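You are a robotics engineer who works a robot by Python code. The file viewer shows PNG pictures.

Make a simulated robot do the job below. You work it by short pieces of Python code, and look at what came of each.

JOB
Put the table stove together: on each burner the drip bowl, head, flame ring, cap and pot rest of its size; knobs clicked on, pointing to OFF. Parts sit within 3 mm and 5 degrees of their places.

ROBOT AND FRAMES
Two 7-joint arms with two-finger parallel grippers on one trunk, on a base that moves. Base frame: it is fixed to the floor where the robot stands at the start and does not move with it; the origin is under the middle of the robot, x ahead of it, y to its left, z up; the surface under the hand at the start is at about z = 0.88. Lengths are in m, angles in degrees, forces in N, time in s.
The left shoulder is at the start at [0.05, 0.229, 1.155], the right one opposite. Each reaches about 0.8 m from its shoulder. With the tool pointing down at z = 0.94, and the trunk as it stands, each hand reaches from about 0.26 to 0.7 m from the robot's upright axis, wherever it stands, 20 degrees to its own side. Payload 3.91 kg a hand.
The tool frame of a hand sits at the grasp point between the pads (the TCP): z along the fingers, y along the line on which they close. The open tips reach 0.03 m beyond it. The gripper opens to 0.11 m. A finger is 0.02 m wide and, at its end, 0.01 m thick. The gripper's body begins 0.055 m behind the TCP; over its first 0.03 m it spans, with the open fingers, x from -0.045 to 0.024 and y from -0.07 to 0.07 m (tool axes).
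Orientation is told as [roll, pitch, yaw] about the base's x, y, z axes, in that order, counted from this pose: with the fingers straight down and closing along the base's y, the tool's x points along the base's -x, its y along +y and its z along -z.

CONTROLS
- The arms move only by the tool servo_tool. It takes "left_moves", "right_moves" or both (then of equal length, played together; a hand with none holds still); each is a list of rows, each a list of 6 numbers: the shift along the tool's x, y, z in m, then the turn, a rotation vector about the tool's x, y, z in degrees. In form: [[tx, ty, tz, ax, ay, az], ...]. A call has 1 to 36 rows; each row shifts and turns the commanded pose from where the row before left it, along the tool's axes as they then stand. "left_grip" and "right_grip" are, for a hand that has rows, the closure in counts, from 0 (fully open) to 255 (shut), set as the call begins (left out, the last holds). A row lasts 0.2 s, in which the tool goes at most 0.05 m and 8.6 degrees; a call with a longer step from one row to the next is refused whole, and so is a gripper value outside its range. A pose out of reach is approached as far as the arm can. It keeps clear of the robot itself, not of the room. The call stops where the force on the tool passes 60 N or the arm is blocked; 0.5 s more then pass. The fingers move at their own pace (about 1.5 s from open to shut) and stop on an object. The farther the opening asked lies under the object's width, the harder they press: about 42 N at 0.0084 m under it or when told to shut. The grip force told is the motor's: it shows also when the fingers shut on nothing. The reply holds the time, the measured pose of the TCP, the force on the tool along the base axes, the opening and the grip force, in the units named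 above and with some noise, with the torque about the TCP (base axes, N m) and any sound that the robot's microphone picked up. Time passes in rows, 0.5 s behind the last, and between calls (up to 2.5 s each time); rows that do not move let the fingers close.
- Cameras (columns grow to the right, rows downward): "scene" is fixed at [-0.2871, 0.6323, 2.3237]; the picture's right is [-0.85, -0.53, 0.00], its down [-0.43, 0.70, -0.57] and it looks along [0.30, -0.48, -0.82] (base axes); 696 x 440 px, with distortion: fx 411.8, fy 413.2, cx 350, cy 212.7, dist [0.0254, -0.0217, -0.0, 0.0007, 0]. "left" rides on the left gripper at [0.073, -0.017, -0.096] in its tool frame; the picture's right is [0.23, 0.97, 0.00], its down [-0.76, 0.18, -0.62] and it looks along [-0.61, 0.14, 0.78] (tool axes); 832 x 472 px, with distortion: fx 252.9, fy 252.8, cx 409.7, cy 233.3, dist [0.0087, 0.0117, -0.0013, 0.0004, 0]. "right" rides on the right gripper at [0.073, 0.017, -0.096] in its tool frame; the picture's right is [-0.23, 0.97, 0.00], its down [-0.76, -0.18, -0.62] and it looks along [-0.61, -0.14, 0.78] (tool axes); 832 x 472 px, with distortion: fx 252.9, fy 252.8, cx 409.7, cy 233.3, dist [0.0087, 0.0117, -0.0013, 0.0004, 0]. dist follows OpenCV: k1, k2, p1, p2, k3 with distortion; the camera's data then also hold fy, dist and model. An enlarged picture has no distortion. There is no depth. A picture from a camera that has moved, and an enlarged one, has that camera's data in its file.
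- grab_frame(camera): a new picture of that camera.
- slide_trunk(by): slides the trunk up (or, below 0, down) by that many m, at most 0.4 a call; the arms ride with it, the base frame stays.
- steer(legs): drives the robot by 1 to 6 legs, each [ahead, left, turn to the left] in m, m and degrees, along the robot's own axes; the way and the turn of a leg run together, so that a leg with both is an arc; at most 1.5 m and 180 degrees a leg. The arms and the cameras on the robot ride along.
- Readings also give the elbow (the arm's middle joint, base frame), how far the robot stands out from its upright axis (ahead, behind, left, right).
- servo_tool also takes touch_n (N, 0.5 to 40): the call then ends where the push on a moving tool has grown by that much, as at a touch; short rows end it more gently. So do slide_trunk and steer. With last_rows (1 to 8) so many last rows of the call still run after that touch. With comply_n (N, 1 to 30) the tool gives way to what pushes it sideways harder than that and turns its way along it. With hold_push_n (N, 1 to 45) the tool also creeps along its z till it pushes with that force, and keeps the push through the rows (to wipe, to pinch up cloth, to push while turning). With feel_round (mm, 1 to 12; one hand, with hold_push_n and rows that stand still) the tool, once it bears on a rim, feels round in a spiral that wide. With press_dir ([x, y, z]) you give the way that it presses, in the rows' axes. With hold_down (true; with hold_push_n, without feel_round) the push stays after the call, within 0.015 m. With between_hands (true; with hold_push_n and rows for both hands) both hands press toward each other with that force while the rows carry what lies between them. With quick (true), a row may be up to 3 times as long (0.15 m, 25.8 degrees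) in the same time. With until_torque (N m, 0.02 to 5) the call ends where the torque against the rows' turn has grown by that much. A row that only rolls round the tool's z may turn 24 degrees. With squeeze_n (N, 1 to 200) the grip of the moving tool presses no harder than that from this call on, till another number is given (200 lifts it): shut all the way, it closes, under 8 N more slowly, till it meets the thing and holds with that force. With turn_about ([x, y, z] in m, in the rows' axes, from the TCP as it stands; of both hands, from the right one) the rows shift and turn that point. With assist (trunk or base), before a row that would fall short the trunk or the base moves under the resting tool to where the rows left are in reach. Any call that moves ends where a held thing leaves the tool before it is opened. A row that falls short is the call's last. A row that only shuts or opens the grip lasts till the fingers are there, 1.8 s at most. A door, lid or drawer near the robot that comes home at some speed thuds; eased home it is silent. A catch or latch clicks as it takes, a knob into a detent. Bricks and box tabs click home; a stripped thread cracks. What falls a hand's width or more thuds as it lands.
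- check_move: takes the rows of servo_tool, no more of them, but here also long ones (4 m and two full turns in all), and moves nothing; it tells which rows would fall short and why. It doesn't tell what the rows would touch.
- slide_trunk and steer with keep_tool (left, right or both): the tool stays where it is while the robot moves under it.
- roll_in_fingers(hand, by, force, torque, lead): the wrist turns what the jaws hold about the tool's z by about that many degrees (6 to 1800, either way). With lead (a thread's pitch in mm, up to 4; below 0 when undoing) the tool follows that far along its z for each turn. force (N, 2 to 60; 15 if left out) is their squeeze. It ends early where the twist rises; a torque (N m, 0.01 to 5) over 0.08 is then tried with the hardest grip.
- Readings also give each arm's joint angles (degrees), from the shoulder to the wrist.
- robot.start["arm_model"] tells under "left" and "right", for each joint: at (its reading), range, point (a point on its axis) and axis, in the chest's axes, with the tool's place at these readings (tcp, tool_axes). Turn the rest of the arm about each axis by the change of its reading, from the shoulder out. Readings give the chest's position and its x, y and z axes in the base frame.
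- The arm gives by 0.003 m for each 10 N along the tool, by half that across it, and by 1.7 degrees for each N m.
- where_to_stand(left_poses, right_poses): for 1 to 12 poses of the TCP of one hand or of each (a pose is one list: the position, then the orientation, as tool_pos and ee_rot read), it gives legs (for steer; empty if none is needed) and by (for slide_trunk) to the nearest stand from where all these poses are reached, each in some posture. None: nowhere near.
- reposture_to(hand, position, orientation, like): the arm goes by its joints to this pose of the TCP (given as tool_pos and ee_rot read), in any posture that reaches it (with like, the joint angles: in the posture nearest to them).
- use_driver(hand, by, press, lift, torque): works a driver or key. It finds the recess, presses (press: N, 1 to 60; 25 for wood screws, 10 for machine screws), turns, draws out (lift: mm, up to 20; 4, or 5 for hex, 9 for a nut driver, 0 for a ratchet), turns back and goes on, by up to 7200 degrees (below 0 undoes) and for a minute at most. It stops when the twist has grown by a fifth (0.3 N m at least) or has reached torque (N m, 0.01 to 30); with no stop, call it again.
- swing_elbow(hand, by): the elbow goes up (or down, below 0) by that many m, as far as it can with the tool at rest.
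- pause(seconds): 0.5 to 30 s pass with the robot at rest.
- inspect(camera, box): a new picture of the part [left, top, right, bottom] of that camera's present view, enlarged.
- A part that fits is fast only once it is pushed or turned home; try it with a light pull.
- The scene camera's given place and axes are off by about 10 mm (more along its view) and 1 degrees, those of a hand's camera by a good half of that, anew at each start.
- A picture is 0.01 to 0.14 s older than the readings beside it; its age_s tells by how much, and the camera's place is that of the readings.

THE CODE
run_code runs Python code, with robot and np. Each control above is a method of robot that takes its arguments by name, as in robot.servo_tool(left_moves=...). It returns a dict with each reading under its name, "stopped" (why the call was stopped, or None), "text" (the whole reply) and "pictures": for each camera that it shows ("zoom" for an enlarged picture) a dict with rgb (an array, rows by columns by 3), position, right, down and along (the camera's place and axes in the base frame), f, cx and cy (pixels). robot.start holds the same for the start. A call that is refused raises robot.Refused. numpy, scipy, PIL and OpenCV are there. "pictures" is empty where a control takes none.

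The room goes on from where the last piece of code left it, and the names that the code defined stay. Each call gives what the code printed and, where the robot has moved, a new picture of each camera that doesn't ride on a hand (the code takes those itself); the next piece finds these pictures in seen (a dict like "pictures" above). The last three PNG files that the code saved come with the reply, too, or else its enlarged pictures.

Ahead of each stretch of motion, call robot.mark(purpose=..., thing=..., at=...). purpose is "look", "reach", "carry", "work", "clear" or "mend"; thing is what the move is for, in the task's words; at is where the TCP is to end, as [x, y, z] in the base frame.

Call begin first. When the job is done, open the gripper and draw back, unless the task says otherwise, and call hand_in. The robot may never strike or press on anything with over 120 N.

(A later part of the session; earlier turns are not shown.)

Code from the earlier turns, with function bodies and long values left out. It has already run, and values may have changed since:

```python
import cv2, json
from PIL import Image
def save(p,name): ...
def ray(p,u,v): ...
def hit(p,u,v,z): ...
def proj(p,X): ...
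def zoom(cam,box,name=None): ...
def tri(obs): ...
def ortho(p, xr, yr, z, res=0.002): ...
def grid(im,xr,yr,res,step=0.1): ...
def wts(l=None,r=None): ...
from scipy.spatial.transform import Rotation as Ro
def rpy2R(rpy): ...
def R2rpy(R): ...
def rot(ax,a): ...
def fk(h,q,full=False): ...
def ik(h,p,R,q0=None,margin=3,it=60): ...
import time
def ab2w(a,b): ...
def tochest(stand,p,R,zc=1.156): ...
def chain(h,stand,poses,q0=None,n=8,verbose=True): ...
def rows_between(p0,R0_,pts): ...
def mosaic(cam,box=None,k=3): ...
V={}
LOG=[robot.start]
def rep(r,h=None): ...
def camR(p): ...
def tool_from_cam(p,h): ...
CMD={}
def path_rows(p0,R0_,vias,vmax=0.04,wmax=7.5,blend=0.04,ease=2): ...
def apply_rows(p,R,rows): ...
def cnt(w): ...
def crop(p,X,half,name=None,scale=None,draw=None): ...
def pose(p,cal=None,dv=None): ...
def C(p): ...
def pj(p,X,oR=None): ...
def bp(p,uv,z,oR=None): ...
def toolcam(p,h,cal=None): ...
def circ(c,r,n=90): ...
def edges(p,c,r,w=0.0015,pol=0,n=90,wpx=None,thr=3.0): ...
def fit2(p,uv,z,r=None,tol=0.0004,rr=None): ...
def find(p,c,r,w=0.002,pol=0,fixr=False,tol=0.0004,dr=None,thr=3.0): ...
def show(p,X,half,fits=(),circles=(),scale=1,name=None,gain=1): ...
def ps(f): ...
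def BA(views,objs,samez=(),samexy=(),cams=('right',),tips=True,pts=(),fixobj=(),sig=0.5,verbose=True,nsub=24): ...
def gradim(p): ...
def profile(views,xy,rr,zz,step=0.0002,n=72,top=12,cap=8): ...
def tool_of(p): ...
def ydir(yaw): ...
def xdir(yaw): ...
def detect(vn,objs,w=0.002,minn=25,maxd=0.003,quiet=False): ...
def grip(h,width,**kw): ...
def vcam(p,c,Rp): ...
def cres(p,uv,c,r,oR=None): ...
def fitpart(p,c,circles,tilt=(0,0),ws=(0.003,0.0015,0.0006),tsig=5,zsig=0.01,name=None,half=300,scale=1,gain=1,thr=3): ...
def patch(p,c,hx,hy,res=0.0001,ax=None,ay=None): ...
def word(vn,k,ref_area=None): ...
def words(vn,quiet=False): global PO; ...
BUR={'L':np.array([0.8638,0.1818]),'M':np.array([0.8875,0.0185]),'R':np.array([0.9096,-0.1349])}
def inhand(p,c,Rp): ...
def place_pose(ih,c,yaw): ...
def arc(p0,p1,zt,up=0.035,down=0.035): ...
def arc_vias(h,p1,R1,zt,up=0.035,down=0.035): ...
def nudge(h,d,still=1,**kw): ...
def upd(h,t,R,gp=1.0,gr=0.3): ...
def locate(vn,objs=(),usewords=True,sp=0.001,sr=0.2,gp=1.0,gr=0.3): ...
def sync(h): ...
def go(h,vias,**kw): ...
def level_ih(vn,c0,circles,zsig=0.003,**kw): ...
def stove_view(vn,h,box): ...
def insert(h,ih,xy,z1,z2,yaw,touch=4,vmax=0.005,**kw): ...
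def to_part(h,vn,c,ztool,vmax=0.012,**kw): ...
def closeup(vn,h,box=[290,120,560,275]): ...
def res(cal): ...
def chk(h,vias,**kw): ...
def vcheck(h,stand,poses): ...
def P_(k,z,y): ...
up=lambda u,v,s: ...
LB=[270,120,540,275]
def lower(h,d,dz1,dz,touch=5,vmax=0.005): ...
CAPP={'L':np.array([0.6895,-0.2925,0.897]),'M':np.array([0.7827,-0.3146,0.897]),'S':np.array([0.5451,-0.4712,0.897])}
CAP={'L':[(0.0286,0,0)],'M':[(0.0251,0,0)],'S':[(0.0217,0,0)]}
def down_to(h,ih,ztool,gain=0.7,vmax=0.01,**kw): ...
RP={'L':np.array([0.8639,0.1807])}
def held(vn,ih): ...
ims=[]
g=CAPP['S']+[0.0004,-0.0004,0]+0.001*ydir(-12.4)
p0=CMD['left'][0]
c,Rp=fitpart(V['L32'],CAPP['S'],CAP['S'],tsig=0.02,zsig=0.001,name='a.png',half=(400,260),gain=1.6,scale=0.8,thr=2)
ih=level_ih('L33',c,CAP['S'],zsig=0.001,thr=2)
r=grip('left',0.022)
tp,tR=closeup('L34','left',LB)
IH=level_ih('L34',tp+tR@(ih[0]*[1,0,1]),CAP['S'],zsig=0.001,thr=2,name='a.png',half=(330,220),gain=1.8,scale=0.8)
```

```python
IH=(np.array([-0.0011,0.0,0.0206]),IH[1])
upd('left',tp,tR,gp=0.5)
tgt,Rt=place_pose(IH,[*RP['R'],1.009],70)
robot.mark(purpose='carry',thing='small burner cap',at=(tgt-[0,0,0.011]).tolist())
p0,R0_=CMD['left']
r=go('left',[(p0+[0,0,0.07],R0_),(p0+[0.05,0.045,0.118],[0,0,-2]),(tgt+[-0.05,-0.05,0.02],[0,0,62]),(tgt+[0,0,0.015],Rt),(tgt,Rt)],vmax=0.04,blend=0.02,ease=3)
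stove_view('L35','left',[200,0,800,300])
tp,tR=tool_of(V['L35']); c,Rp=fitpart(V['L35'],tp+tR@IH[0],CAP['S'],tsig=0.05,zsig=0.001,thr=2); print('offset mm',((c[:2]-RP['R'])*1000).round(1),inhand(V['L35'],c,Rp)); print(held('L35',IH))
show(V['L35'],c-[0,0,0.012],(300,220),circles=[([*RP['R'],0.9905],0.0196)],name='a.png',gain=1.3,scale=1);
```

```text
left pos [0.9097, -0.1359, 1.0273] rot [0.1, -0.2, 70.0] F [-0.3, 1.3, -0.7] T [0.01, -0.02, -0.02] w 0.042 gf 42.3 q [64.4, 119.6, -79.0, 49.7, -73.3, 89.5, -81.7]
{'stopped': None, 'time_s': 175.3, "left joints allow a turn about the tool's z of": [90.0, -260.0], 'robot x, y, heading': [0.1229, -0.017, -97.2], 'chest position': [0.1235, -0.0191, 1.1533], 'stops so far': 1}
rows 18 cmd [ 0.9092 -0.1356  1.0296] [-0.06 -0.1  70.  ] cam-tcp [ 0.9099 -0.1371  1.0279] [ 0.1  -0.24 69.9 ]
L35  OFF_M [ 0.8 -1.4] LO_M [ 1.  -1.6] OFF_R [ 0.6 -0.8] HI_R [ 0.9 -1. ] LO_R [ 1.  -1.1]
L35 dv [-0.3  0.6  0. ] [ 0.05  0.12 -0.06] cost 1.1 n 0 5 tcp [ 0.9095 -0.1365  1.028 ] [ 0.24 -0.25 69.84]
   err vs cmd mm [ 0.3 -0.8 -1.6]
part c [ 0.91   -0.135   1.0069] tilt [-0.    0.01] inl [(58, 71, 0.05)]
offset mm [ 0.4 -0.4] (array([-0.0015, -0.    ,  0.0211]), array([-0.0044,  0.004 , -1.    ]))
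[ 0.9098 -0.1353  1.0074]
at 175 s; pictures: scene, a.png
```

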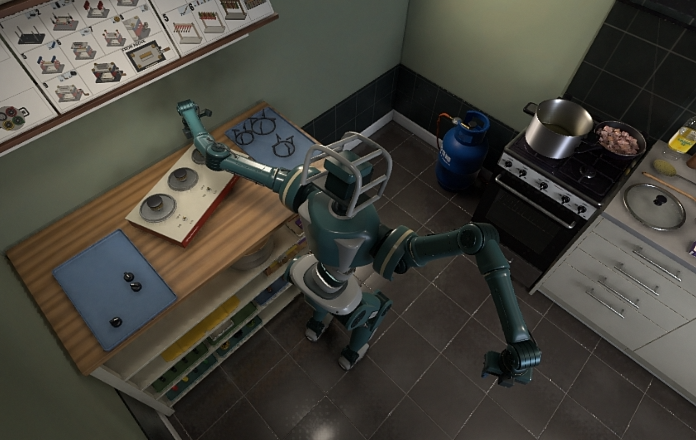

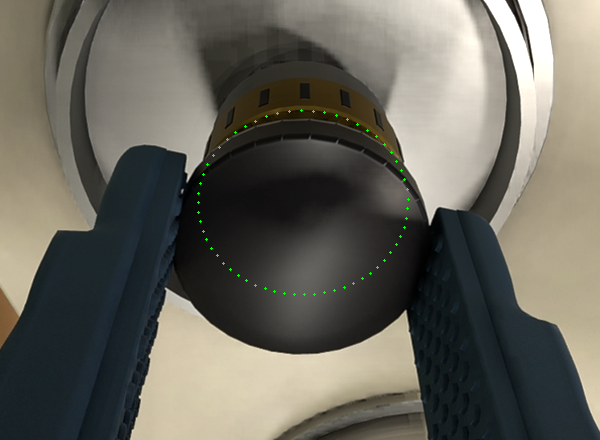

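```python
r=lower('left',[-0.0002,0.0002],0.002,c[2]-0.9945,touch=5,vmax=0.004)
stove_view('L36','left',[200,0,800,300]); c=held('L36',IH); print(c,'offset',((c[:2]-BUR['R'])*1000).round(1))
c2,Rp=fitpart(V['L36'],c,CAP['S'],tsig=0.05,zsig=0.001,thr=2)
show(V['L36'],c-[0,0,0.01],(300,220),name='a.png',gain=1.5,scale=0.8);
```

```text
left pos [0.9094, -0.1362, 1.0174] rot [0.0, -0.1, 70.0] F [1.0, 0.8, 2.1] T [-0.04, -0.08, -0.01] w 0.042 gf 41.4 q [67.3, 119.4, -80.7, 50.3, -74.8, 89.0, -81.3]
{'stopped': None, 'time_s': 176.5, "left joints allow a turn about the tool's z of": [90.0, -260.0], 'robot x, y, heading': [0.1229, -0.017, -97.2], 'chest position': [0.1234, -0.019, 1.1529], 'stops so far': 1}
rows 5 cmd [ 0.9093 -0.1363  1.0156] [ 0.03 -0.14 69.95] cam-tcp [ 0.9088 -0.135   1.0164] [ 0.04 -0.22 69.92]
L36  LO_M [ 1.5 -1.8] OFF_R [0.3 0.3] HI_R [ 0.9 -0.2] LO_R [1.2 0.2]
L36 dv [ 0.9 -1.   1.4] [ 0.03  0.15 -0.04] cost 2.4 n 0 4 tcp [ 0.9095 -0.1359  1.0178] [ 0.19 -0.2  69.87]
   err vs cmd mm [0.2 0.4 2.2]
[ 0.9099 -0.1348  0.9972] offset [0.3 0.1]
part c [ 0.91   -0.1344  0.9966] tilt [-0.    0.01] inl [(48, 70, -0.0)]
at 177 s; pictures: scene, a.png
```

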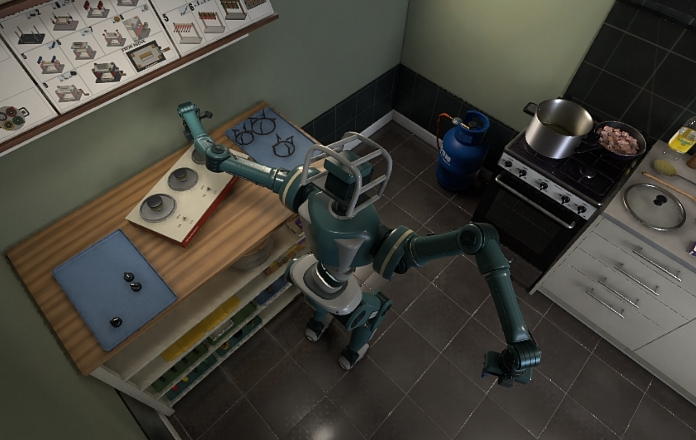

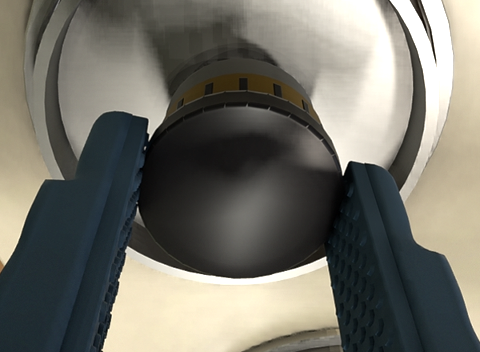

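```python
import itertools
def box_pts(r0,r1,w,z0,z1,ang):
    c,s=np.cos(ang),np.sin(ang); return np.array([[r*c-y*s,r*s+y*c,z] for r in (r0,r1) for y in (-w/2,w/2) for z in (z0,z1)])
def rest_solids(G):
    ro,rw,rh,pr,pw,ba,bb,bw,bh,H=G; S=[]; n=36
    for i in range(n):
        a0,a1=2*np.pi*i/n,2*np.pi*(i+1)/n
        S.append(np.array([[r*np.cos(a),r*np.sin(a),z] for r in (ro-rw,ro) for a in (a0,a1) for z in (0,rh)]))
    for k in range(4):
        S.append(box_pts(ro-pr-pw/2,ro-pr+pw/2,bw,0,H,k*np.pi/2)); S.append(box_pts(ba,ro+bb,bw,H-bh,H,k*np.pi/2))
    return np.array(S)
def render(q,oR,solids,shape,ss=2):
    uv=pj(q,solids.reshape(-1,3),oR).reshape(len(solids),-1,2); m=np.zeros((shape[0]*ss,shape[1]*ss),np.uint8)
    for P in uv:
        h=cv2.convexHull((((P+0.5)*ss-0.5)*16).astype(np.int32)); cv2.fillConvexPoly(m,h,255,cv2.LINE_8,4)
    return cv2.resize(m,(shape[1],shape[0]),interpolation=cv2.INTER_AREA).astype(np.float32)/255
def gripmask(q,oR,p,w):
    t,R=tool_of(p); S=[]
    for sg in (-1,1):
        S.append([[x,sg*y,z] for x in (-0.0115,0.0115) for y in (w/2-0.001,w/2+0.012) for z in (-0.05,0.03)])
        S.append([[x,sg*y,z] for x in (-0.0115,0.0115) for y in (w/2-0.001,w/2+0.02) for z in (-0.05,0.012)])
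        S.append([[x,sg*y,z] for x in (-0.016,0.016) for y in (w/2-0.004,w/2+0.022) for z in (-0.06,-0.04)])
    S.append([[x,y,z] for x in (-0.05,0.026) for y in (-0.06,0.06) for z in (-0.07,-0.053)])
    return render(q,oR,np.array(S)@R.T+t,q['rgb'].shape[:2],1)>0
def prep(vn,c,w,half,scale=1,mode='tray'):
    p=V[vn]; q=crop(C(p),c,half,None,scale); oR=pose(p); im=cv2.GaussianBlur(q['rgb'].astype(np.float32),(0,0),0.7)
    if mode=='tray': P=np.clip((0.22-(im[...,2]-im[...,0])/(im[...,2]+8))/0.10+0.5-0.5,0,1)
    else: P=np.clip((mode-im.mean(2))/20+0.5,0,1)
    valid=(q['rgb'].sum(2)>8)&(~gripmask(q,oR,p,w) if w is not None else True)
    return dict(q=q,oR=oR,P=P,valid=valid)
def rest_pose(x): return Ro.from_rotvec([x[4],x[5],0]).as_matrix()@Ro.from_euler('z',x[3]).as_matrix()
def rest_cost(D,x,G):
    S=rest_solids(G)@rest_pose(x).T+x[:3]; e=0
    for d in D:
        m=render(d['q'],d['oR'],S,d['P'].shape); e+=(m*(1-2*d['P'])*d['valid']).sum()/(d['q']['f']/np.linalg.norm(d['oR'][0]-x[:3])/1000)**2
    return e
def rest_show(D,x,G,gain=1.6):
    S=rest_solids(G)@rest_pose(x).T+x[:3]; out=[]
    for d in D:
        m=render(d['q'],d['oR'],S,d['P'].shape)>0.5; im=(d['q']['rgb']*gain).clip(0,255).astype(np.uint8)
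        ed=cv2.morphologyEx(m.astype(np.uint8),cv2.MORPH_GRADIENT,np.ones((2,2),np.uint8))>0; im[ed&d['valid']]=(255,60,0); out.append(im)
    return np.hstack(out)
def search(fun,x,steps,iters=6):
    x=np.array(x,float); steps=np.array(steps,float); f=fun(x)
    for it in range(iters):
        for rep_ in range(8):
            imp=False
            for i in np.nonzero(steps)[0]:
                for sg in (1,-1):
                    y=x.copy(); y[i]+=sg*steps[i]; fy=fun(y)
                    if fy<f: x,f=y,fy; imp=True; break
            if not imp: break
        steps=steps/2
    return x,f
REST={}; RG_={}
G0=np.array([0.053,0.006,0.005,0.003,0.006,0.02,0.008,0.006,0.007,0.056])
cM=np.array([0.6795,-0.407,0.8855])
D=[prep('L2',cM+[0,0,0.025],0.11,(220,200)),prep('L1',cM+[0,0,0.025],0.11,(220,200)),prep('R35',cM+[0,0,0.025],0.05,(220,200))]
t=time.time()
y,f=search(lambda y:rest_cost(D,np.r_[y[:2],0.8855,y[2],0,0],y[3:]),np.r_[cM[:2],np.radians(-20),G0],np.r_[0.001,0.001,0.03,np.full(10,0.001)],4)
print(time.time()-t,y[:2],np.degrees(y[2]),y[3:]*1000,f)
REST['M']=np.r_[y[:2],0.8855,y[2],0,0]; RG_['M']=y[3:]
Image.fromarray(rest_show(D,REST['M'],RG_['M'])).save('a.png'); Image.fromarray((np.hstack([d['P']*0.7*d['valid']+0.3*~d['valid'] for d in D])*255).astype(np.uint8)).save('b.png')
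```

```text
1.3213424682617188 [ 0.6801 -0.4089] -20.644577519522176 [52.875  6.125  5.75   4.125  5.25  19.     6.75   5.375  5.75  55.625] -10472.062439691694
at 177 s; pictures: a.png, b.png
```

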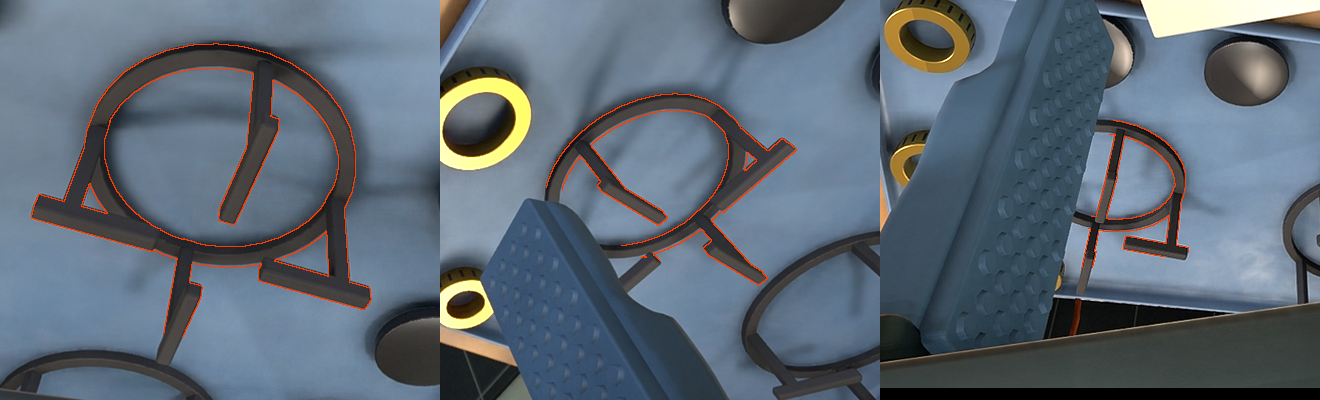

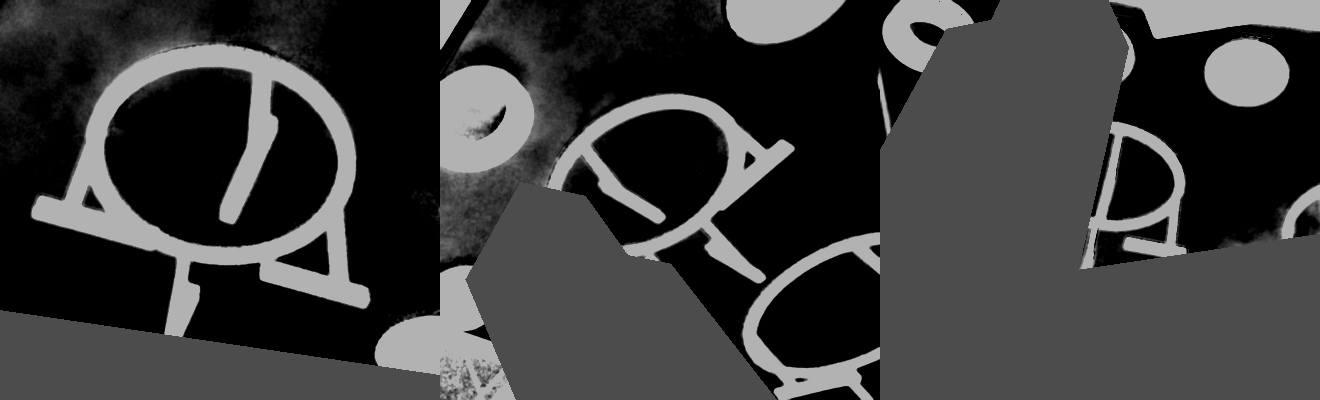

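```python
for k,c0,ro,ba in (('S',(0.880,-0.360),0.045,0.016),('L',(0.857,-0.476),0.061,0.022)):
    c0=np.r_[c0,0.8855]; G=RG_['M'].copy(); G[0]=ro; G[5]=ba
    D=[prep('L1',c0+[0,0,0.025],0.11,(200,170)),prep('R0',c0+[0,0,0.025],0.11,(200,170)),prep('R35',c0+[0,0,0.025],0.05,(200,170))]
    yaw=min(np.radians(np.arange(0,90,3)),key=lambda a:rest_cost(D,np.r_[c0,a,0,0],G))
    def fn(y):
        G2=G.copy(); G2[0]=y[3]; G2[5]=y[4]; G2[9]=y[5]; return rest_cost(D,np.r_[y[:2],0.8855,y[2],0,0],G2)
    y,f=search(fn,np.r_[c0[:2],yaw,ro,ba,G[9]],[0.001,0.001,0.03,0.001,0.001,0.001],4); G[0],G[5],G[9]=y[3:]
    REST[k]=np.r_[y[:2],0.8855,y[2],0,0]; RG_[k]=G; print(k,y[:2],np.degrees(y[2]),y[3:])
    Image.fromarray(rest_show(D,REST[k],G)).save({'S':'a.png','L':'b.png'}[k])
print(LOG[-1]['chest position'],LOG[-1]['left_joint angles'])
```

```text
S [ 0.883  -0.3615] 29.999999999999996 [0.0447 0.0161 0.0555]
L [ 0.8587 -0.4775] 31.71084496095565 [0.061  0.023  0.0559]
[0.1234, -0.019, 1.1529] [67.3, 119.4, -80.7, 50.3, -74.8, 89.0, -81.3]
at 177 s; pictures: a.png, b.png
```

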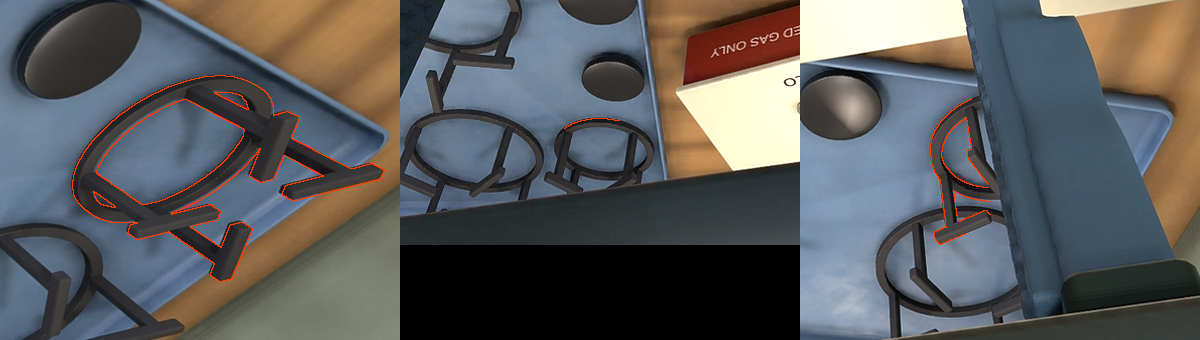

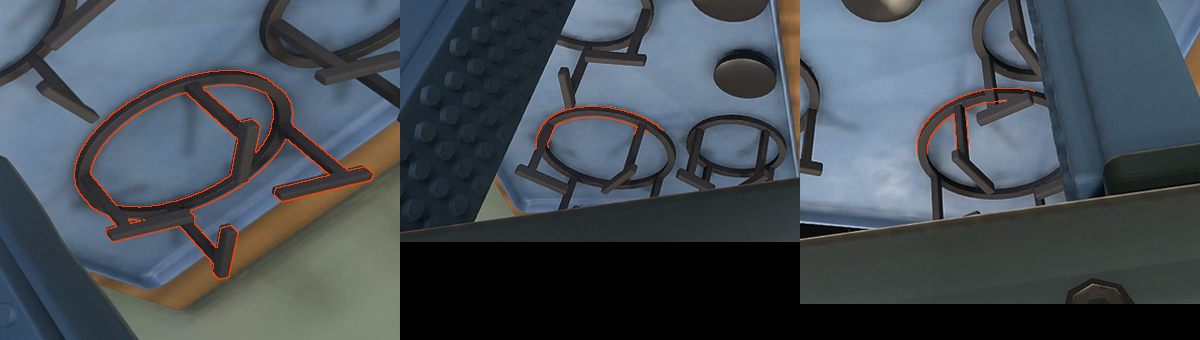

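```python
RGR={'S':0.0395,'M':0.0475,'L':0.0555}
def rest_grip(k,tdir):
    x=REST[k]; a=np.degrees(x[3]); a=a+90*round((tdir-a)/90); g=x[:3]+RGR[k]*xdir(a); g[2]=0.948; return g,a
g,a=rest_grip('M',249); yaw=a-180; print(g,a)
Rg=rpy2R([0,0,yaw]); Rp_=rpy2R([0,0,98.2]); pl=np.r_[BUR['M'],0]+RGR['M']*xdir(278.2); pl[2]=1.017
gS,aS=rest_grip('S',210)
p0=CMD['left'][0]
print(robot.check_move(left_moves=rows_between(*CMD['left'],[(p0+[0,0,0.04],CMD['left'][1]),(g+[0,0,0.08],Rg),(g,Rg),(g+[0,0,0.1],Rg),(pl+[0,-0.06,0.075],Rp_),(pl+[0,0,0.07],Rp_),(pl,Rp_),(pl+[0,0,0.04],Rp_),(gS+[0,0,0.09],rpy2R([0,0,aS-180])),(gS,rpy2R([0,0,aS-180]))]))['text'])
robot.mark(purpose='clear',thing='small burner cap',at=(CMD['left'][0]+[0,0,0.03]).tolist())
r=grip('left',0.052)
robot.mark(purpose='reach',thing='medium pot rest',at=g.tolist())
r=go('left',[(p0+[0,0,0.028],[0,0,70]),(p0+[-0.04,-0.04,0.035],[0,0,70]),(g+[0.03,0.04,0.085],Rg),(g+[0,0,0.062],Rg),(g+[0,0,0.036],Rg)],vmax=0.04,blend=0.02,ease=3)
V['L37']=mosaic('left',[200,60,660,320],3)
D=[prep('L37',REST['M'][:3]+[0,0,0.025],0.052,(400,280))]
def fit_rest(D,x,G,steps=(0.001,0.001,0,0.02,0,0),iters=4): return search(lambda x:rest_cost(D,x,G),x,steps,iters)
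x,f=fit_rest(D,REST['M'],RG_['M']); print(x[:3],np.degrees(x[3:]),f)
Image.fromarray(rest_show(D,x,RG_['M'])).save('a.png')
```

```text
[ 0.6634 -0.4533  0.948 ] 249.3554224804778
every row is in reach
left pos [0.9086, -0.135, 1.0166] rot [0.0, -0.1, 70.0] F [0.8, -0.5, -0.4] T [0.0, 0.01, 0.01] w 0.0518 gf 0.0 q [67.5, 119.5, -81.1, 50.6, -74.7, 88.7, -81.1]
{'stopped': None, 'time_s': 177.1, "left joints allow a turn about the tool's z of": [90.0, -260.0], 'robot x, y, heading': [0.1229, -0.017, -97.2], 'chest position': [0.1235, -0.0191, 1.1528], 'stops so far': 1}
left pos [0.6631, -0.4527, 0.9822] rot [0.2, 0.1, 69.6] F [0.1, -1.1, 0.2] T [0.0, -0.04, -0.01] w 0.0518 gf 0.1 q [52.5, 90.2, -49.6, 84.0, -89.8, 92.9, -19.5]
{'stopped': None, 'time_s': 180.6, "left joints allow a turn about the tool's z of": [150.0, -190.0], 'robot x, y, heading': [0.1229, -0.017, -97.2], 'chest position': [0.123, -0.0179, 1.1548], 'stops so far': 1}
rows 15 cmd [ 0.6634 -0.4533  0.984 ] [ 0.    0.   69.36] cam-tcp [ 0.665  -0.4535  0.9823] [ 0.29  0.04 69.43]
[ 0.681  -0.4084  0.8855] [-20.6446   0.       0.    ] -2840.8810096797647
at 181 s; pictures: scene, a.png
```

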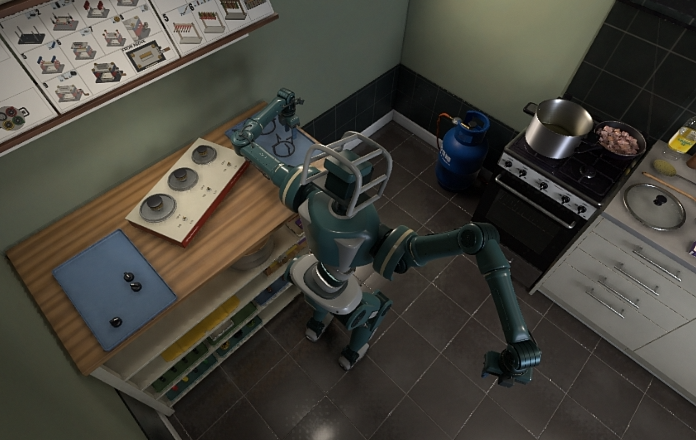

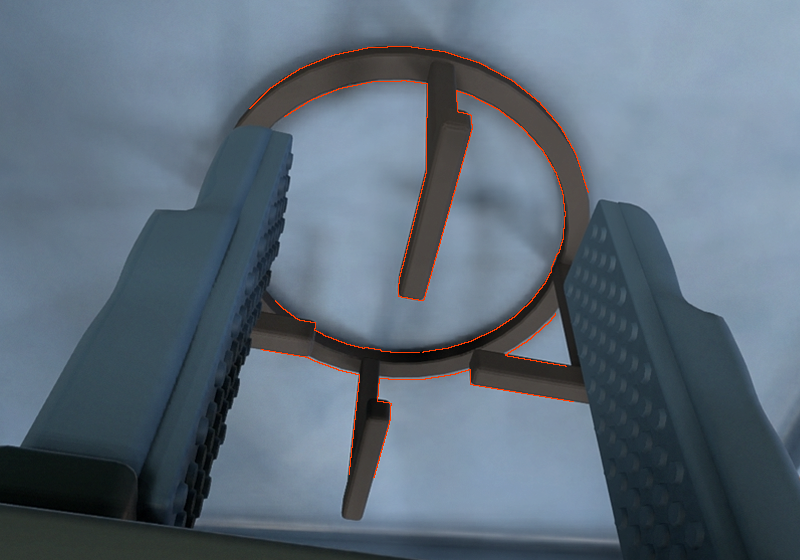

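```python
REST['M']=x; g,a=rest_grip('M',249); tp,tR=tool_of(V['L37']); d=tR.T@(g-tp); print(d)
upd('left',tp,tR,gp=0.5)
r=down_to('left',(d,None),0.0,width=0.022,vmax=0.012)
r=grip('left',0)
V['L38']=mosaic('left',[200,60,660,320],3)
D=[prep('L38',REST['M'][:3]+[0,0,0.025],0.004,(400,280))]
x,f=fit_rest(D,REST['M'],RG_['M'],(0.001,0.001,0.0005,0.02,0.005,0.005),5); print(x[:3],np.degrees(x[3:]),f)
Image.fromarray(rest_show(D,x,RG_['M'])).save('a.png')
def rest_ih(vn,x):
    tp,tR=tool_of(V[vn]); return tR.T@(x[:3]-tp),tR.T@rest_pose(x)[:,2],tR.T@rest_pose(x)
IHR=rest_ih('L38',x); print(IHR[:2])
```

```text
[-0.0004  0.0007  0.0343]
left pos [0.6625, -0.4522, 0.9494] rot [0.2, 0.2, 69.5] F [0.0, -0.2, 0.3] T [0.01, 0.01, 0.0] w 0.0221 gf 0.0 q [49.2, 90.3, -52.4, 84.3, -89.1, 86.8, -19.3]
{'stopped': None, 'time_s': 181.8, "left joints allow a turn about the tool's z of": [150.0, -190.0], 'robot x, y, heading': [0.1229, -0.017, -97.2], 'chest position': [0.123, -0.018, 1.1548], 'stops so far': 1}
rows 4 cmd [ 0.6637 -0.453   0.9488] [ 0.09  0.01 69.38] cam-tcp [ 0.6627 -0.4542  0.9493] [ 0.26  0.11 69.49]
left pos [0.6625, -0.4523, 0.9493] rot [0.1, 0.2, 69.5] F [0.6, -0.7, 0.5] T [-0.04, -0.01, -0.01] w 0.0055 gf 41.6 q [49.2, 90.4, -52.4, 84.4, -89.2, 86.8, -19.3]
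{'stopped': None, 'time_s': 182.6, "left joints allow a turn about the tool's z of": [150.0, -190.0], 'robot x, y, heading': [0.1229, -0.017, -97.2], 'chest position': [0.123, -0.018, 1.1548], 'stops so far': 1}
[ 0.6799 -0.4094  0.8849] [-21.504   -0.4297  -0.2865] -2006.2058205254684
(array([-0.0482, -0.0006,  0.0642]), array([-0.0035,  0.0106, -0.9999]))
at 183 s; pictures: scene, a.png
```

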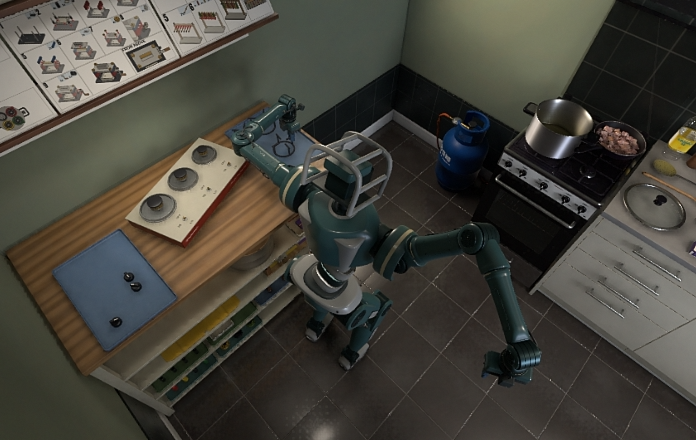

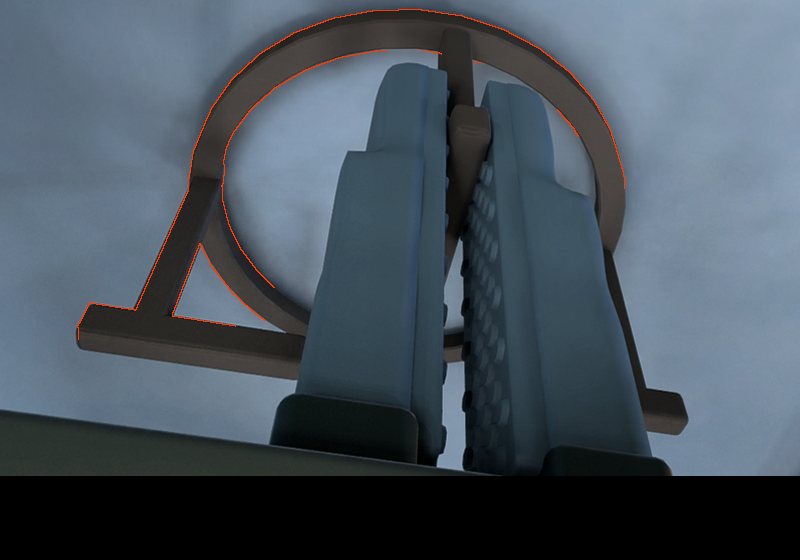

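```python
BW={'L':np.array([0.8642,0.1825]),'M':np.array([0.8873,0.0186]),'R':np.array([0.911,-0.1345])}
IH=(IHR[0],rpy2R(r['left_ee_rot']).T@[0,0,1.]); upd('left',*tool_of(V['L38']),gp=0.5)
tgt,Rt=place_pose(IH,[*BW['M'],0.979],98.2)
robot.mark(purpose='carry',thing='medium pot rest',at=(tgt-[0,0,0.0245]).tolist())
p0,R0_=CMD['left']
r=go('left',[(p0+[0,0,0.07],R0_),(p0+[0.035,0.06,0.135],[0,0,75]),(tgt+[-0.02,-0.05,0.048],Rt),(tgt+[0,0,0.046],Rt),(tgt,Rt)],vmax=0.035,blend=0.015,ease=3)
stove_view('L39','left',[130,0,800,320])
save(dict(rgb=cv2.resize(V['L39']['rgb'],None,fx=0.6,fy=0.6,interpolation=cv2.INTER_AREA)),'a.png')
tp,tR=tool_of(V['L39'])
c,Rp=fitpart(V['L39'],tp+tR@IH[0]+[0,0,0.0055],[(0.0528,0,0),(0.047,0,0)],tsig=1,zsig=0.002,name='b.png',half=(400,280),gain=1.5,thr=2,ws=(0.0015,0.001,0.0006)); print(held('L39',IH),inhand(V['L39'],c,Rp))
print('rim',ps(find(V['L39'],np.r_[BW['M'],0.9664],0.055,0.0015,0,dr=0.0006)),ps(find(V['L39'],np.r_[BW['M'],0.9664],0.058,0.0015,0,dr=0.0006)))
```

```text
left pos [0.8925, -0.0269, 1.0409] rot [0.1, 0.2, 98.2] F [-0.3, 0.9, -1.1] T [-0.08, -0.02, 0.0] w 0.0055 gf 41.9 q [76.6, 132.8, -80.0, 55.7, -82.3, 95.1, -60.6]
{'stopped': None, 'time_s': 187.2, "left joints allow a turn about the tool's z of": [110.0, -230.0], 'robot x, y, heading': [0.1229, -0.017, -97.2], 'chest position': [0.1248, -0.0185, 1.1532], 'stops so far': 1}
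rows 21 cmd [ 0.8937 -0.0289  1.0433] [ 0.1  0.2 98.2] cam-tcp [ 0.893  -0.0283  1.0414] [ 0.02  0.23 98.15]
L39  OFF_M [ 0.4 -0.5] HI_M [ 0.4 -0.6] LO_M [ 0.4 -0.3] HI_R [ 0.5 -0.6] LO_R [ 0.6 -0.4]
L39 dv [-0.2  0.9  0. ] [-0.09  0.04  0.03] cost 1.7 n 0 5 tcp [ 0.8927 -0.0276  1.0414] [ 0.08  0.3  98.18]
   err vs cmd mm [-1.   1.3 -2. ]
part c [0.8856 0.0208 0.9812] tilt [-0.36  0.21] inl [(21, 42, -0.61), (47, 57, 0.28)]
[0.8863 0.0198 0.977 ] (array([-0.0493,  0.    ,  0.0599]), array([-0.0005, -0.0032, -1.    ]))
rim c [0.8873 0.0189 0.9664] r 0.0552 n 47 rms 0.13 c [0.8874 0.0189 0.9664] r 0.0583 n 43 rms 0.11
at 187 s; pictures: scene, a.png, b.png
```

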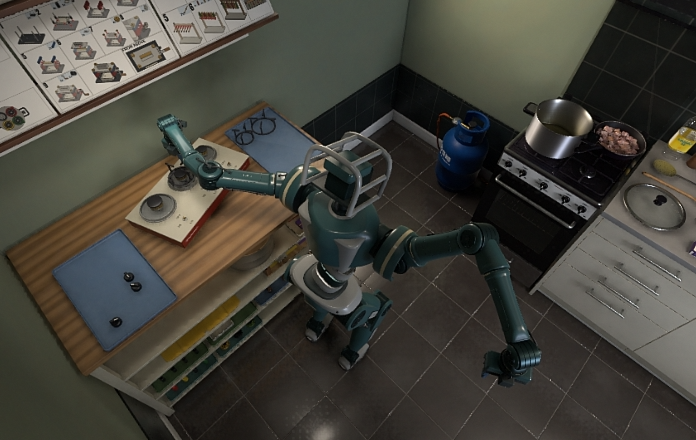

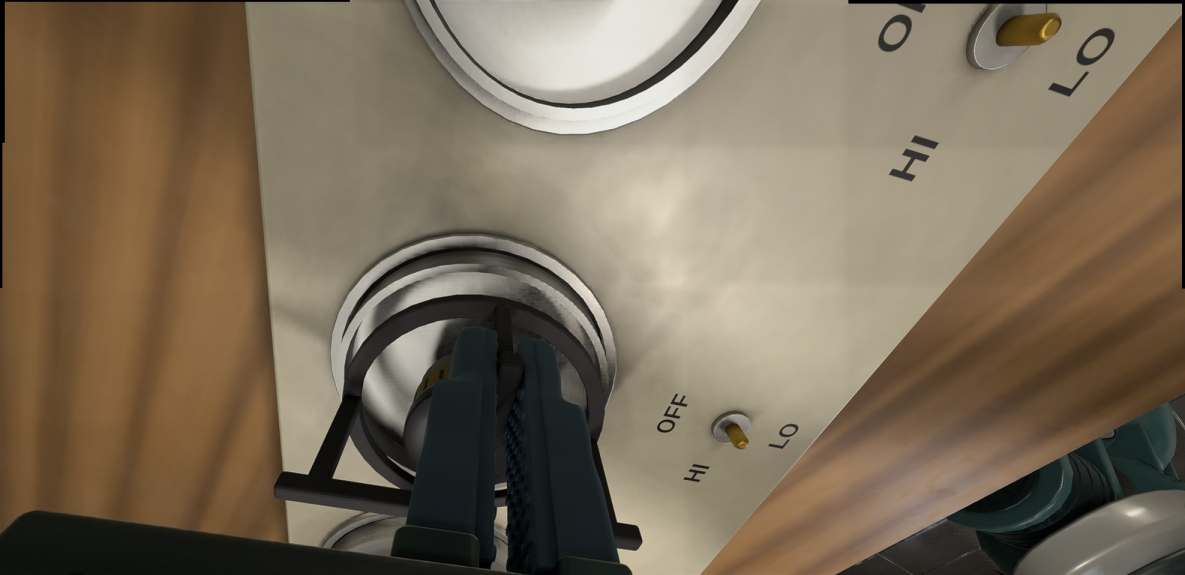

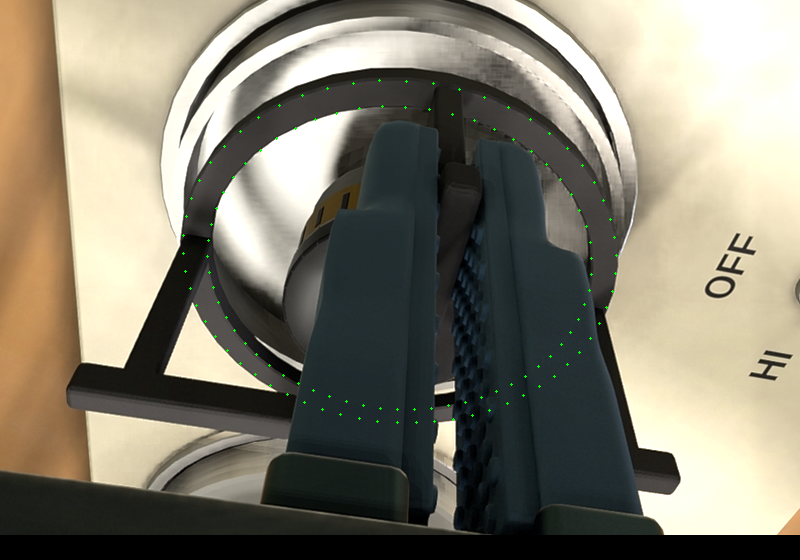

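```python
def rest_at(vn,k,ihr,w=0.0055,thr=62,half=(400,280),name='a.png'):
    tp,tR=tool_of(V[vn]); Rr=tR@ihr[2]; c0=tp+tR@ihr[0]; yaw=np.arctan2(Rr[1,0],Rr[0,0]); n=Rr[:,2]
    x0=np.r_[c0,yaw,-n[1],n[0]]; D=[prep(vn,c0+[0,0,0.02],w,half,mode=thr)]
    x,f=fit_rest(D,x0,RG_[k],(0.0005,0.0005,0.0005,0.01,0.005,0.005),4); print('pred',x0[:3],np.degrees(x0[3:]).round(1),'fit',x[:3],np.degrees(x[3:]).round(1))
    if name: Image.fromarray(rest_show(D,x,RG_[k],1.3)).save(name)
    return x
x=rest_at('L39','M',IHR,name='b.png')
cc=(x[:2]+held('L39',IH)[:2])/2; d=np.array([0.8873,0.0188])-cc; print(d)
assert np.linalg.norm(d)<0.004
r=lower('left',0.7*d,0.004,0.977-0.9515,touch=5,vmax=0.005)
stove_view('L40','left',[130,0,800,320]); x=rest_at('L40','M',IHR)
```

```text
pred [0.8863 0.0198 0.977 ] [ 7.2 -0.4 -0.6] fit [0.886  0.0198 0.9765] [ 8.3 -1.   0.3]
[ 0.0011 -0.001 ]
left pos [0.8937, -0.0275, 1.0204] rot [0.2, 0.2, 98.2] F [1.3, -0.9, -2.8] T [-0.08, 0.04, 0.0] w 0.0055 gf 42.3 q [78.9, 132.7, -83.5, 56.5, -82.5, 92.7, -60.2]
{'stopped': "stopped in row 7 (left hand): the force on the tool changed by as much as was asked; the commanded pose now lies on the row's line, as far along as the tool got", 'time_s': 189.3, "left joints allow a turn about the tool's z of": [110.0, -230.0], 'robot x, y, heading': [0.1229, -0.017, -97.2], 'chest position': [0.1245, -0.0185, 1.1531], 'stops so far': 1, 'stopped in row 7 (left hand)': "the force on the tool changed by as much as was asked; the commanded pose now lies on the row's line, as far along as the tool got"}
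rows 7 cmd [ 0.8939 -0.0286  1.0194] [ 0.11  0.23 98.18] cam-tcp [ 0.894  -0.0298  1.0185] [ 0.15  0.23 98.13]
L40  OFF_M [ 1.2 -1.2] HI_M [ 1.3 -1.3] LO_M [ 1.4 -0.9] HI_R [ 1.3 -0.5]
L40 dv [-0.5  0.5  0.6] [ 0.02  0.05 -0.02] cost 0.9 n 0 4 tcp [ 0.8935 -0.0292  1.0191] [ 0.2   0.21 98.11]
   err vs cmd mm [-0.4 -0.6 -0.4]
pred [0.8871 0.0183 0.9547] [ 7.1 -0.3 -0.5] fit [0.8871 0.0206 0.953 ] [ 6.6 -1.1 -0.2]
at 189 s; pictures: scene, b.png, a.png
```

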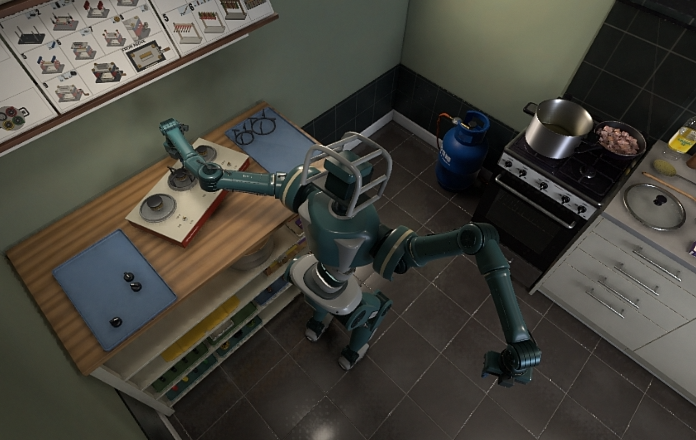

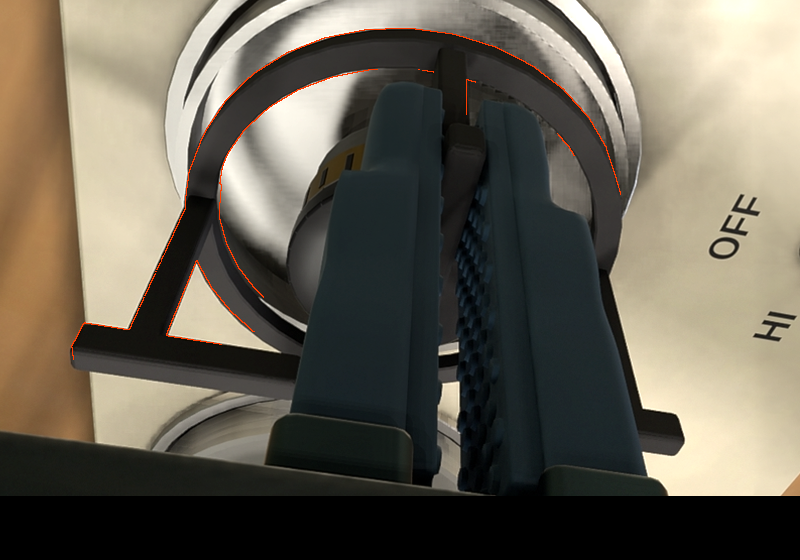

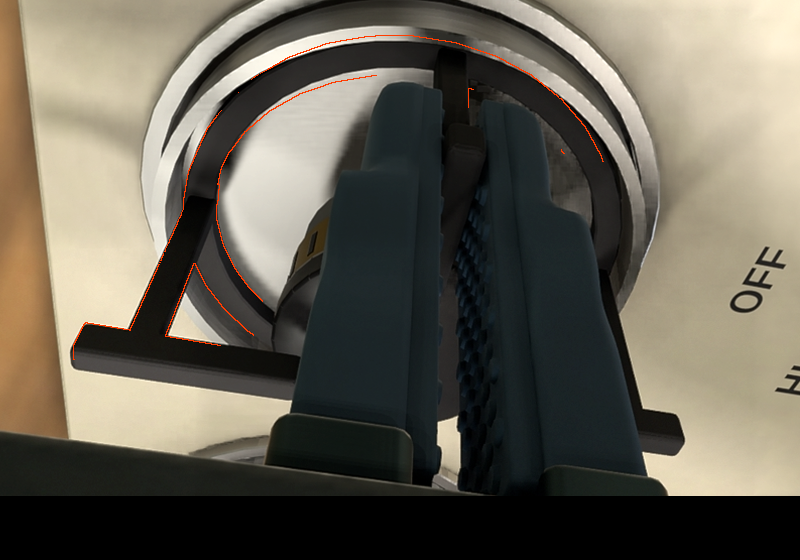

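```python
robot.mark(purpose='clear',thing='medium pot rest',at=(CMD['left'][0]+[0,0,0.04]).tolist())
r=grip('left',0.024)
g,a=rest_grip('S',210); Rg=rpy2R([0,0,a-180]); print(g,a)
robot.mark(purpose='reach',thing='small pot rest',at=g.tolist())
p0,R0_=CMD['left']
r=go('left',[(p0+[0,0,0.042],R0_),(p0+[-0.01,-0.06,0.048],[0,0,88]),(g+[0.008,0.05,0.10],[0,0,36]),(g+[0,0,0.065],Rg),(g+[0,0,0.038],Rg)],vmax=0.035,blend=0.015,ease=3)
V['L41']=mosaic('left',[130,60,660,320],3)
D=[prep('L41',REST['S'][:3]+[0,0,0.025],0.024,(450,280))]
x,f=fit_rest(D,REST['S'],RG_['S']); print(x[:3],np.degrees(x[3:]),f)
Image.fromarray(rest_show(D,x,RG_['S'])).save('a.png')
zoom('scene',[140,140,226,205],'b.png');
```

```text
left pos [0.8937, -0.0274, 1.0204] rot [0.2, 0.2, 98.2] F [0.2, -0.1, 1.2] T [-0.02, -0.02, 0.0] w 0.0245 gf 0.1 q [79.0, 132.7, -83.5, 56.4, -82.5, 92.7, -60.3]
{'stopped': None, 'time_s': 189.8, "left joints allow a turn about the tool's z of": [110.0, -230.0], 'robot x, y, heading': [0.1229, -0.017, -97.2], 'chest position': [0.1245, -0.0185, 1.1532], 'stops so far': 1}
[ 0.8488 -0.3812  0.948 ] 210.0
left pos [0.8507, -0.3796, 0.9864] rot [0.1, 0.1, 30.2] F [-0.4, -0.6, -0.9] T [0.01, 0.03, 0.02] w 0.0245 gf 0.1 q [54.1, 89.1, -46.7, 44.0, -95.7, 94.8, -98.2]
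{'stopped': None, 'time_s': 193.5, "left joints allow a turn about the tool's z of": [70.0, -270.0], 'robot x, y, heading': [0.1229, -0.017, -97.2], 'chest position': [0.1244, -0.0185, 1.1533], 'stops so far': 1}
rows 16 cmd [ 0.8488 -0.3812  0.986 ] [ 0.  0. 30.] cam-tcp [ 0.8497 -0.3795  0.9844] [ 0.01  0.04 30.18]
[ 0.8816 -0.3605  0.8855] [30.  0.  0.] -2029.1042372858974
at 193 s; pictures: scene, a.png, b.png
```

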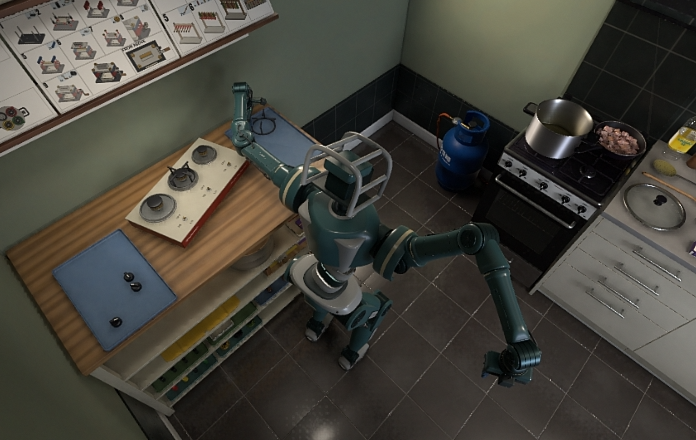

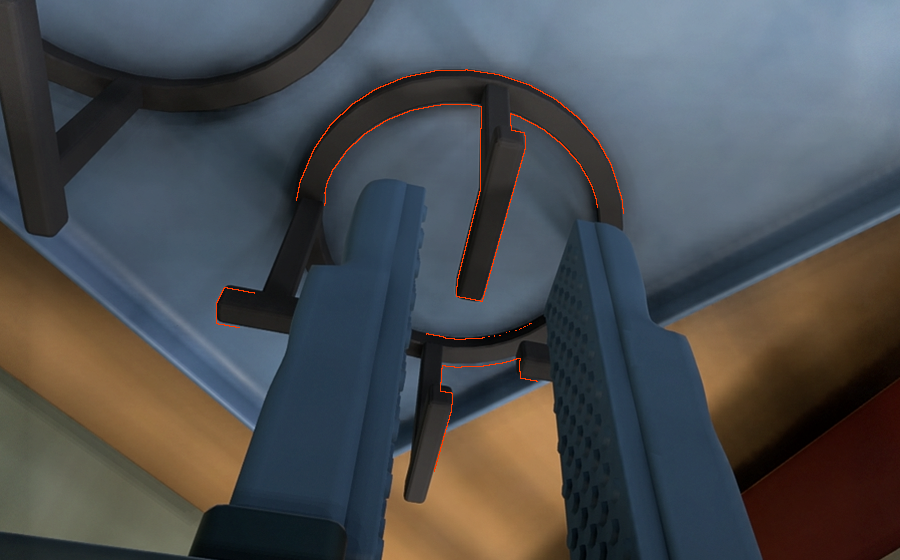

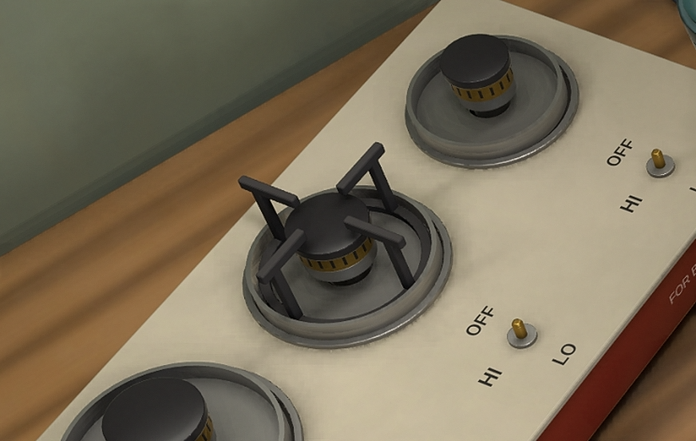

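```python
REST['S']=x; g,a=rest_grip('S',210); tp,tR=tool_of(V['L41']); d=tR.T@(g-tp); print(d)
upd('left',tp,tR,gp=0.5)
r=down_to('left',(d,None),0.0,vmax=0.012)
r=grip('left',0)
assert r['left_gripper_force']>20 and r['left_width']>0.003
V['L42']=mosaic('left',[200,60,660,320],3)
D=[prep('L42',REST['S'][:3]+[0,0,0.025],0.0055,(400,280))]
x,f=fit_rest(D,REST['S'],RG_['S'],(0.001,0.001,0.0005,0.02,0,0),5); print(x[:3],np.degrees(x[3:]),f)
Image.fromarray(rest_show(D,x,RG_['S'])).save('b.png')
IHR=rest_ih('L42',x); IH=IHR[:2]; print(IH); upd('left',*tool_of(V['L42']),gp=0.5)
assert abs(IH[0][0]+0.0395)<0.003 and abs(IH[0][1])<0.002
tgt,Rt=place_pose(IH,[*BW['R'],0.980],8.2)
robot.mark(purpose='carry',thing='small pot rest',at=(tgt-[0,0,0.0255]).tolist())
p0,R0_=CMD['left']
r=go('left',[(p0+[0,0,0.09],R0_),(p0+[0.003,0.045,0.135],[0,0,26]),(tgt+[-0.005,-0.05,0.046],Rt),(tgt+[0,0,0.044],Rt),(tgt,Rt)],vmax=0.03,blend=0.015,ease=3)
stove_view('L43','left',[130,0,700,320]); x=rest_at('L43','S',IHR)
print('rim',ps(find(V['L43'],np.r_[BW['R'],0.9664],0.047,0.0015,0,dr=0.0006)),ps(find(V['L43'],np.r_[BW['R'],0.9664],0.050,0.0015,0,dr=0.0006)))
```

```text
[0.0023 0.0005 0.0364]
left pos [0.8479, -0.3799, 0.9506] rot [0.1, 0.0, 30.2] F [0.1, -0.3, 0.4] T [0.0, 0.0, 0.0] w 0.0245 gf 0.1 q [48.3, 89.9, -51.5, 45.3, -87.8, 87.7, -97.3]
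{'stopped': None, 'time_s': 194.9, "left joints allow a turn about the tool's z of": [70.0, -270.0], 'robot x, y, heading': [0.1229, -0.017, -97.2], 'chest position': [0.1244, -0.0185, 1.1533], 'stops so far': 1}
rows 5 cmd [ 0.8476 -0.3809  0.9488] [ 0.    0.01 30.05] cam-tcp [ 0.8477 -0.3821  0.9506] [ 0.    0.04 30.15]
left pos [0.8479, -0.3798, 0.9507] rot [0.0, 0.1, 30.3] F [0.3, -0.3, -0.1] T [0.04, -0.08, -0.02] w 0.0054 gf 42.4 q [48.3, 89.9, -51.5, 45.3, -87.8, 87.7, -97.3]
{'stopped': None, 'time_s': 195.7, "left joints allow a turn about the tool's z of": [70.0, -270.0], 'robot x, y, heading': [0.1229, -0.017, -97.2], 'chest position': [0.1244, -0.0185, 1.1533], 'stops so far': 1}
[ 0.8817 -0.3624  0.8861] [30.  0.  0.] -1650.6269525919226
(array([-0.0393, -0.0002,  0.0647]), array([ 0.0003, -0.0001, -1.    ]))
left pos [0.8724, -0.14, 1.0446] rot [-0.1, 0.0, 8.2] F [0.2, -0.3, -1.1] T [-0.02, 0.06, 0.0] w 0.0054 gf 42.0 q [73.1, 126.0, -75.5, 65.1, -81.4, 94.8, -133.9]
{'stopped': None, 'time_s': 199.2, "left joints allow a turn about the tool's z of": [30.0, -310.0], 'robot x, y, heading': [0.1229, -0.017, -97.2], 'chest position': [0.1232, -0.0175, 1.1539], 'stops so far': 1}
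rows 16 cmd [ 0.8721 -0.1399  1.0447] [-0.01  0.02  8.2 ] cam-tcp [ 0.8717 -0.1388  1.045 ] [-0.01  0.06  8.07]
L43  OFF_M [-0.8 -0.5] OFF_R [-1.2  0.7]
L43 dv [ 0.9 -0.9  1.3] [ 0.04 -0.09  0.09] cost 1.8 n 0 2 tcp [ 0.8727 -0.1396  1.0464] [ 0.01 -0.03  8.16]
   err vs cmd mm [0.5 0.3 1.7]
pred [ 0.9116 -0.1342  0.9818] [ 8.  0. -0.] fit [ 0.9116 -0.1342  0.9811] [8.1 0.  0.5]
rim c [ 0.9117 -0.1343  0.9664] r 0.0473 n 44 rms 0.07 c [ 0.9115 -0.1344  0.9664] r 0.0502 n 45 rms 0.10
at 199 s; pictures: scene, b.png, a.png
```

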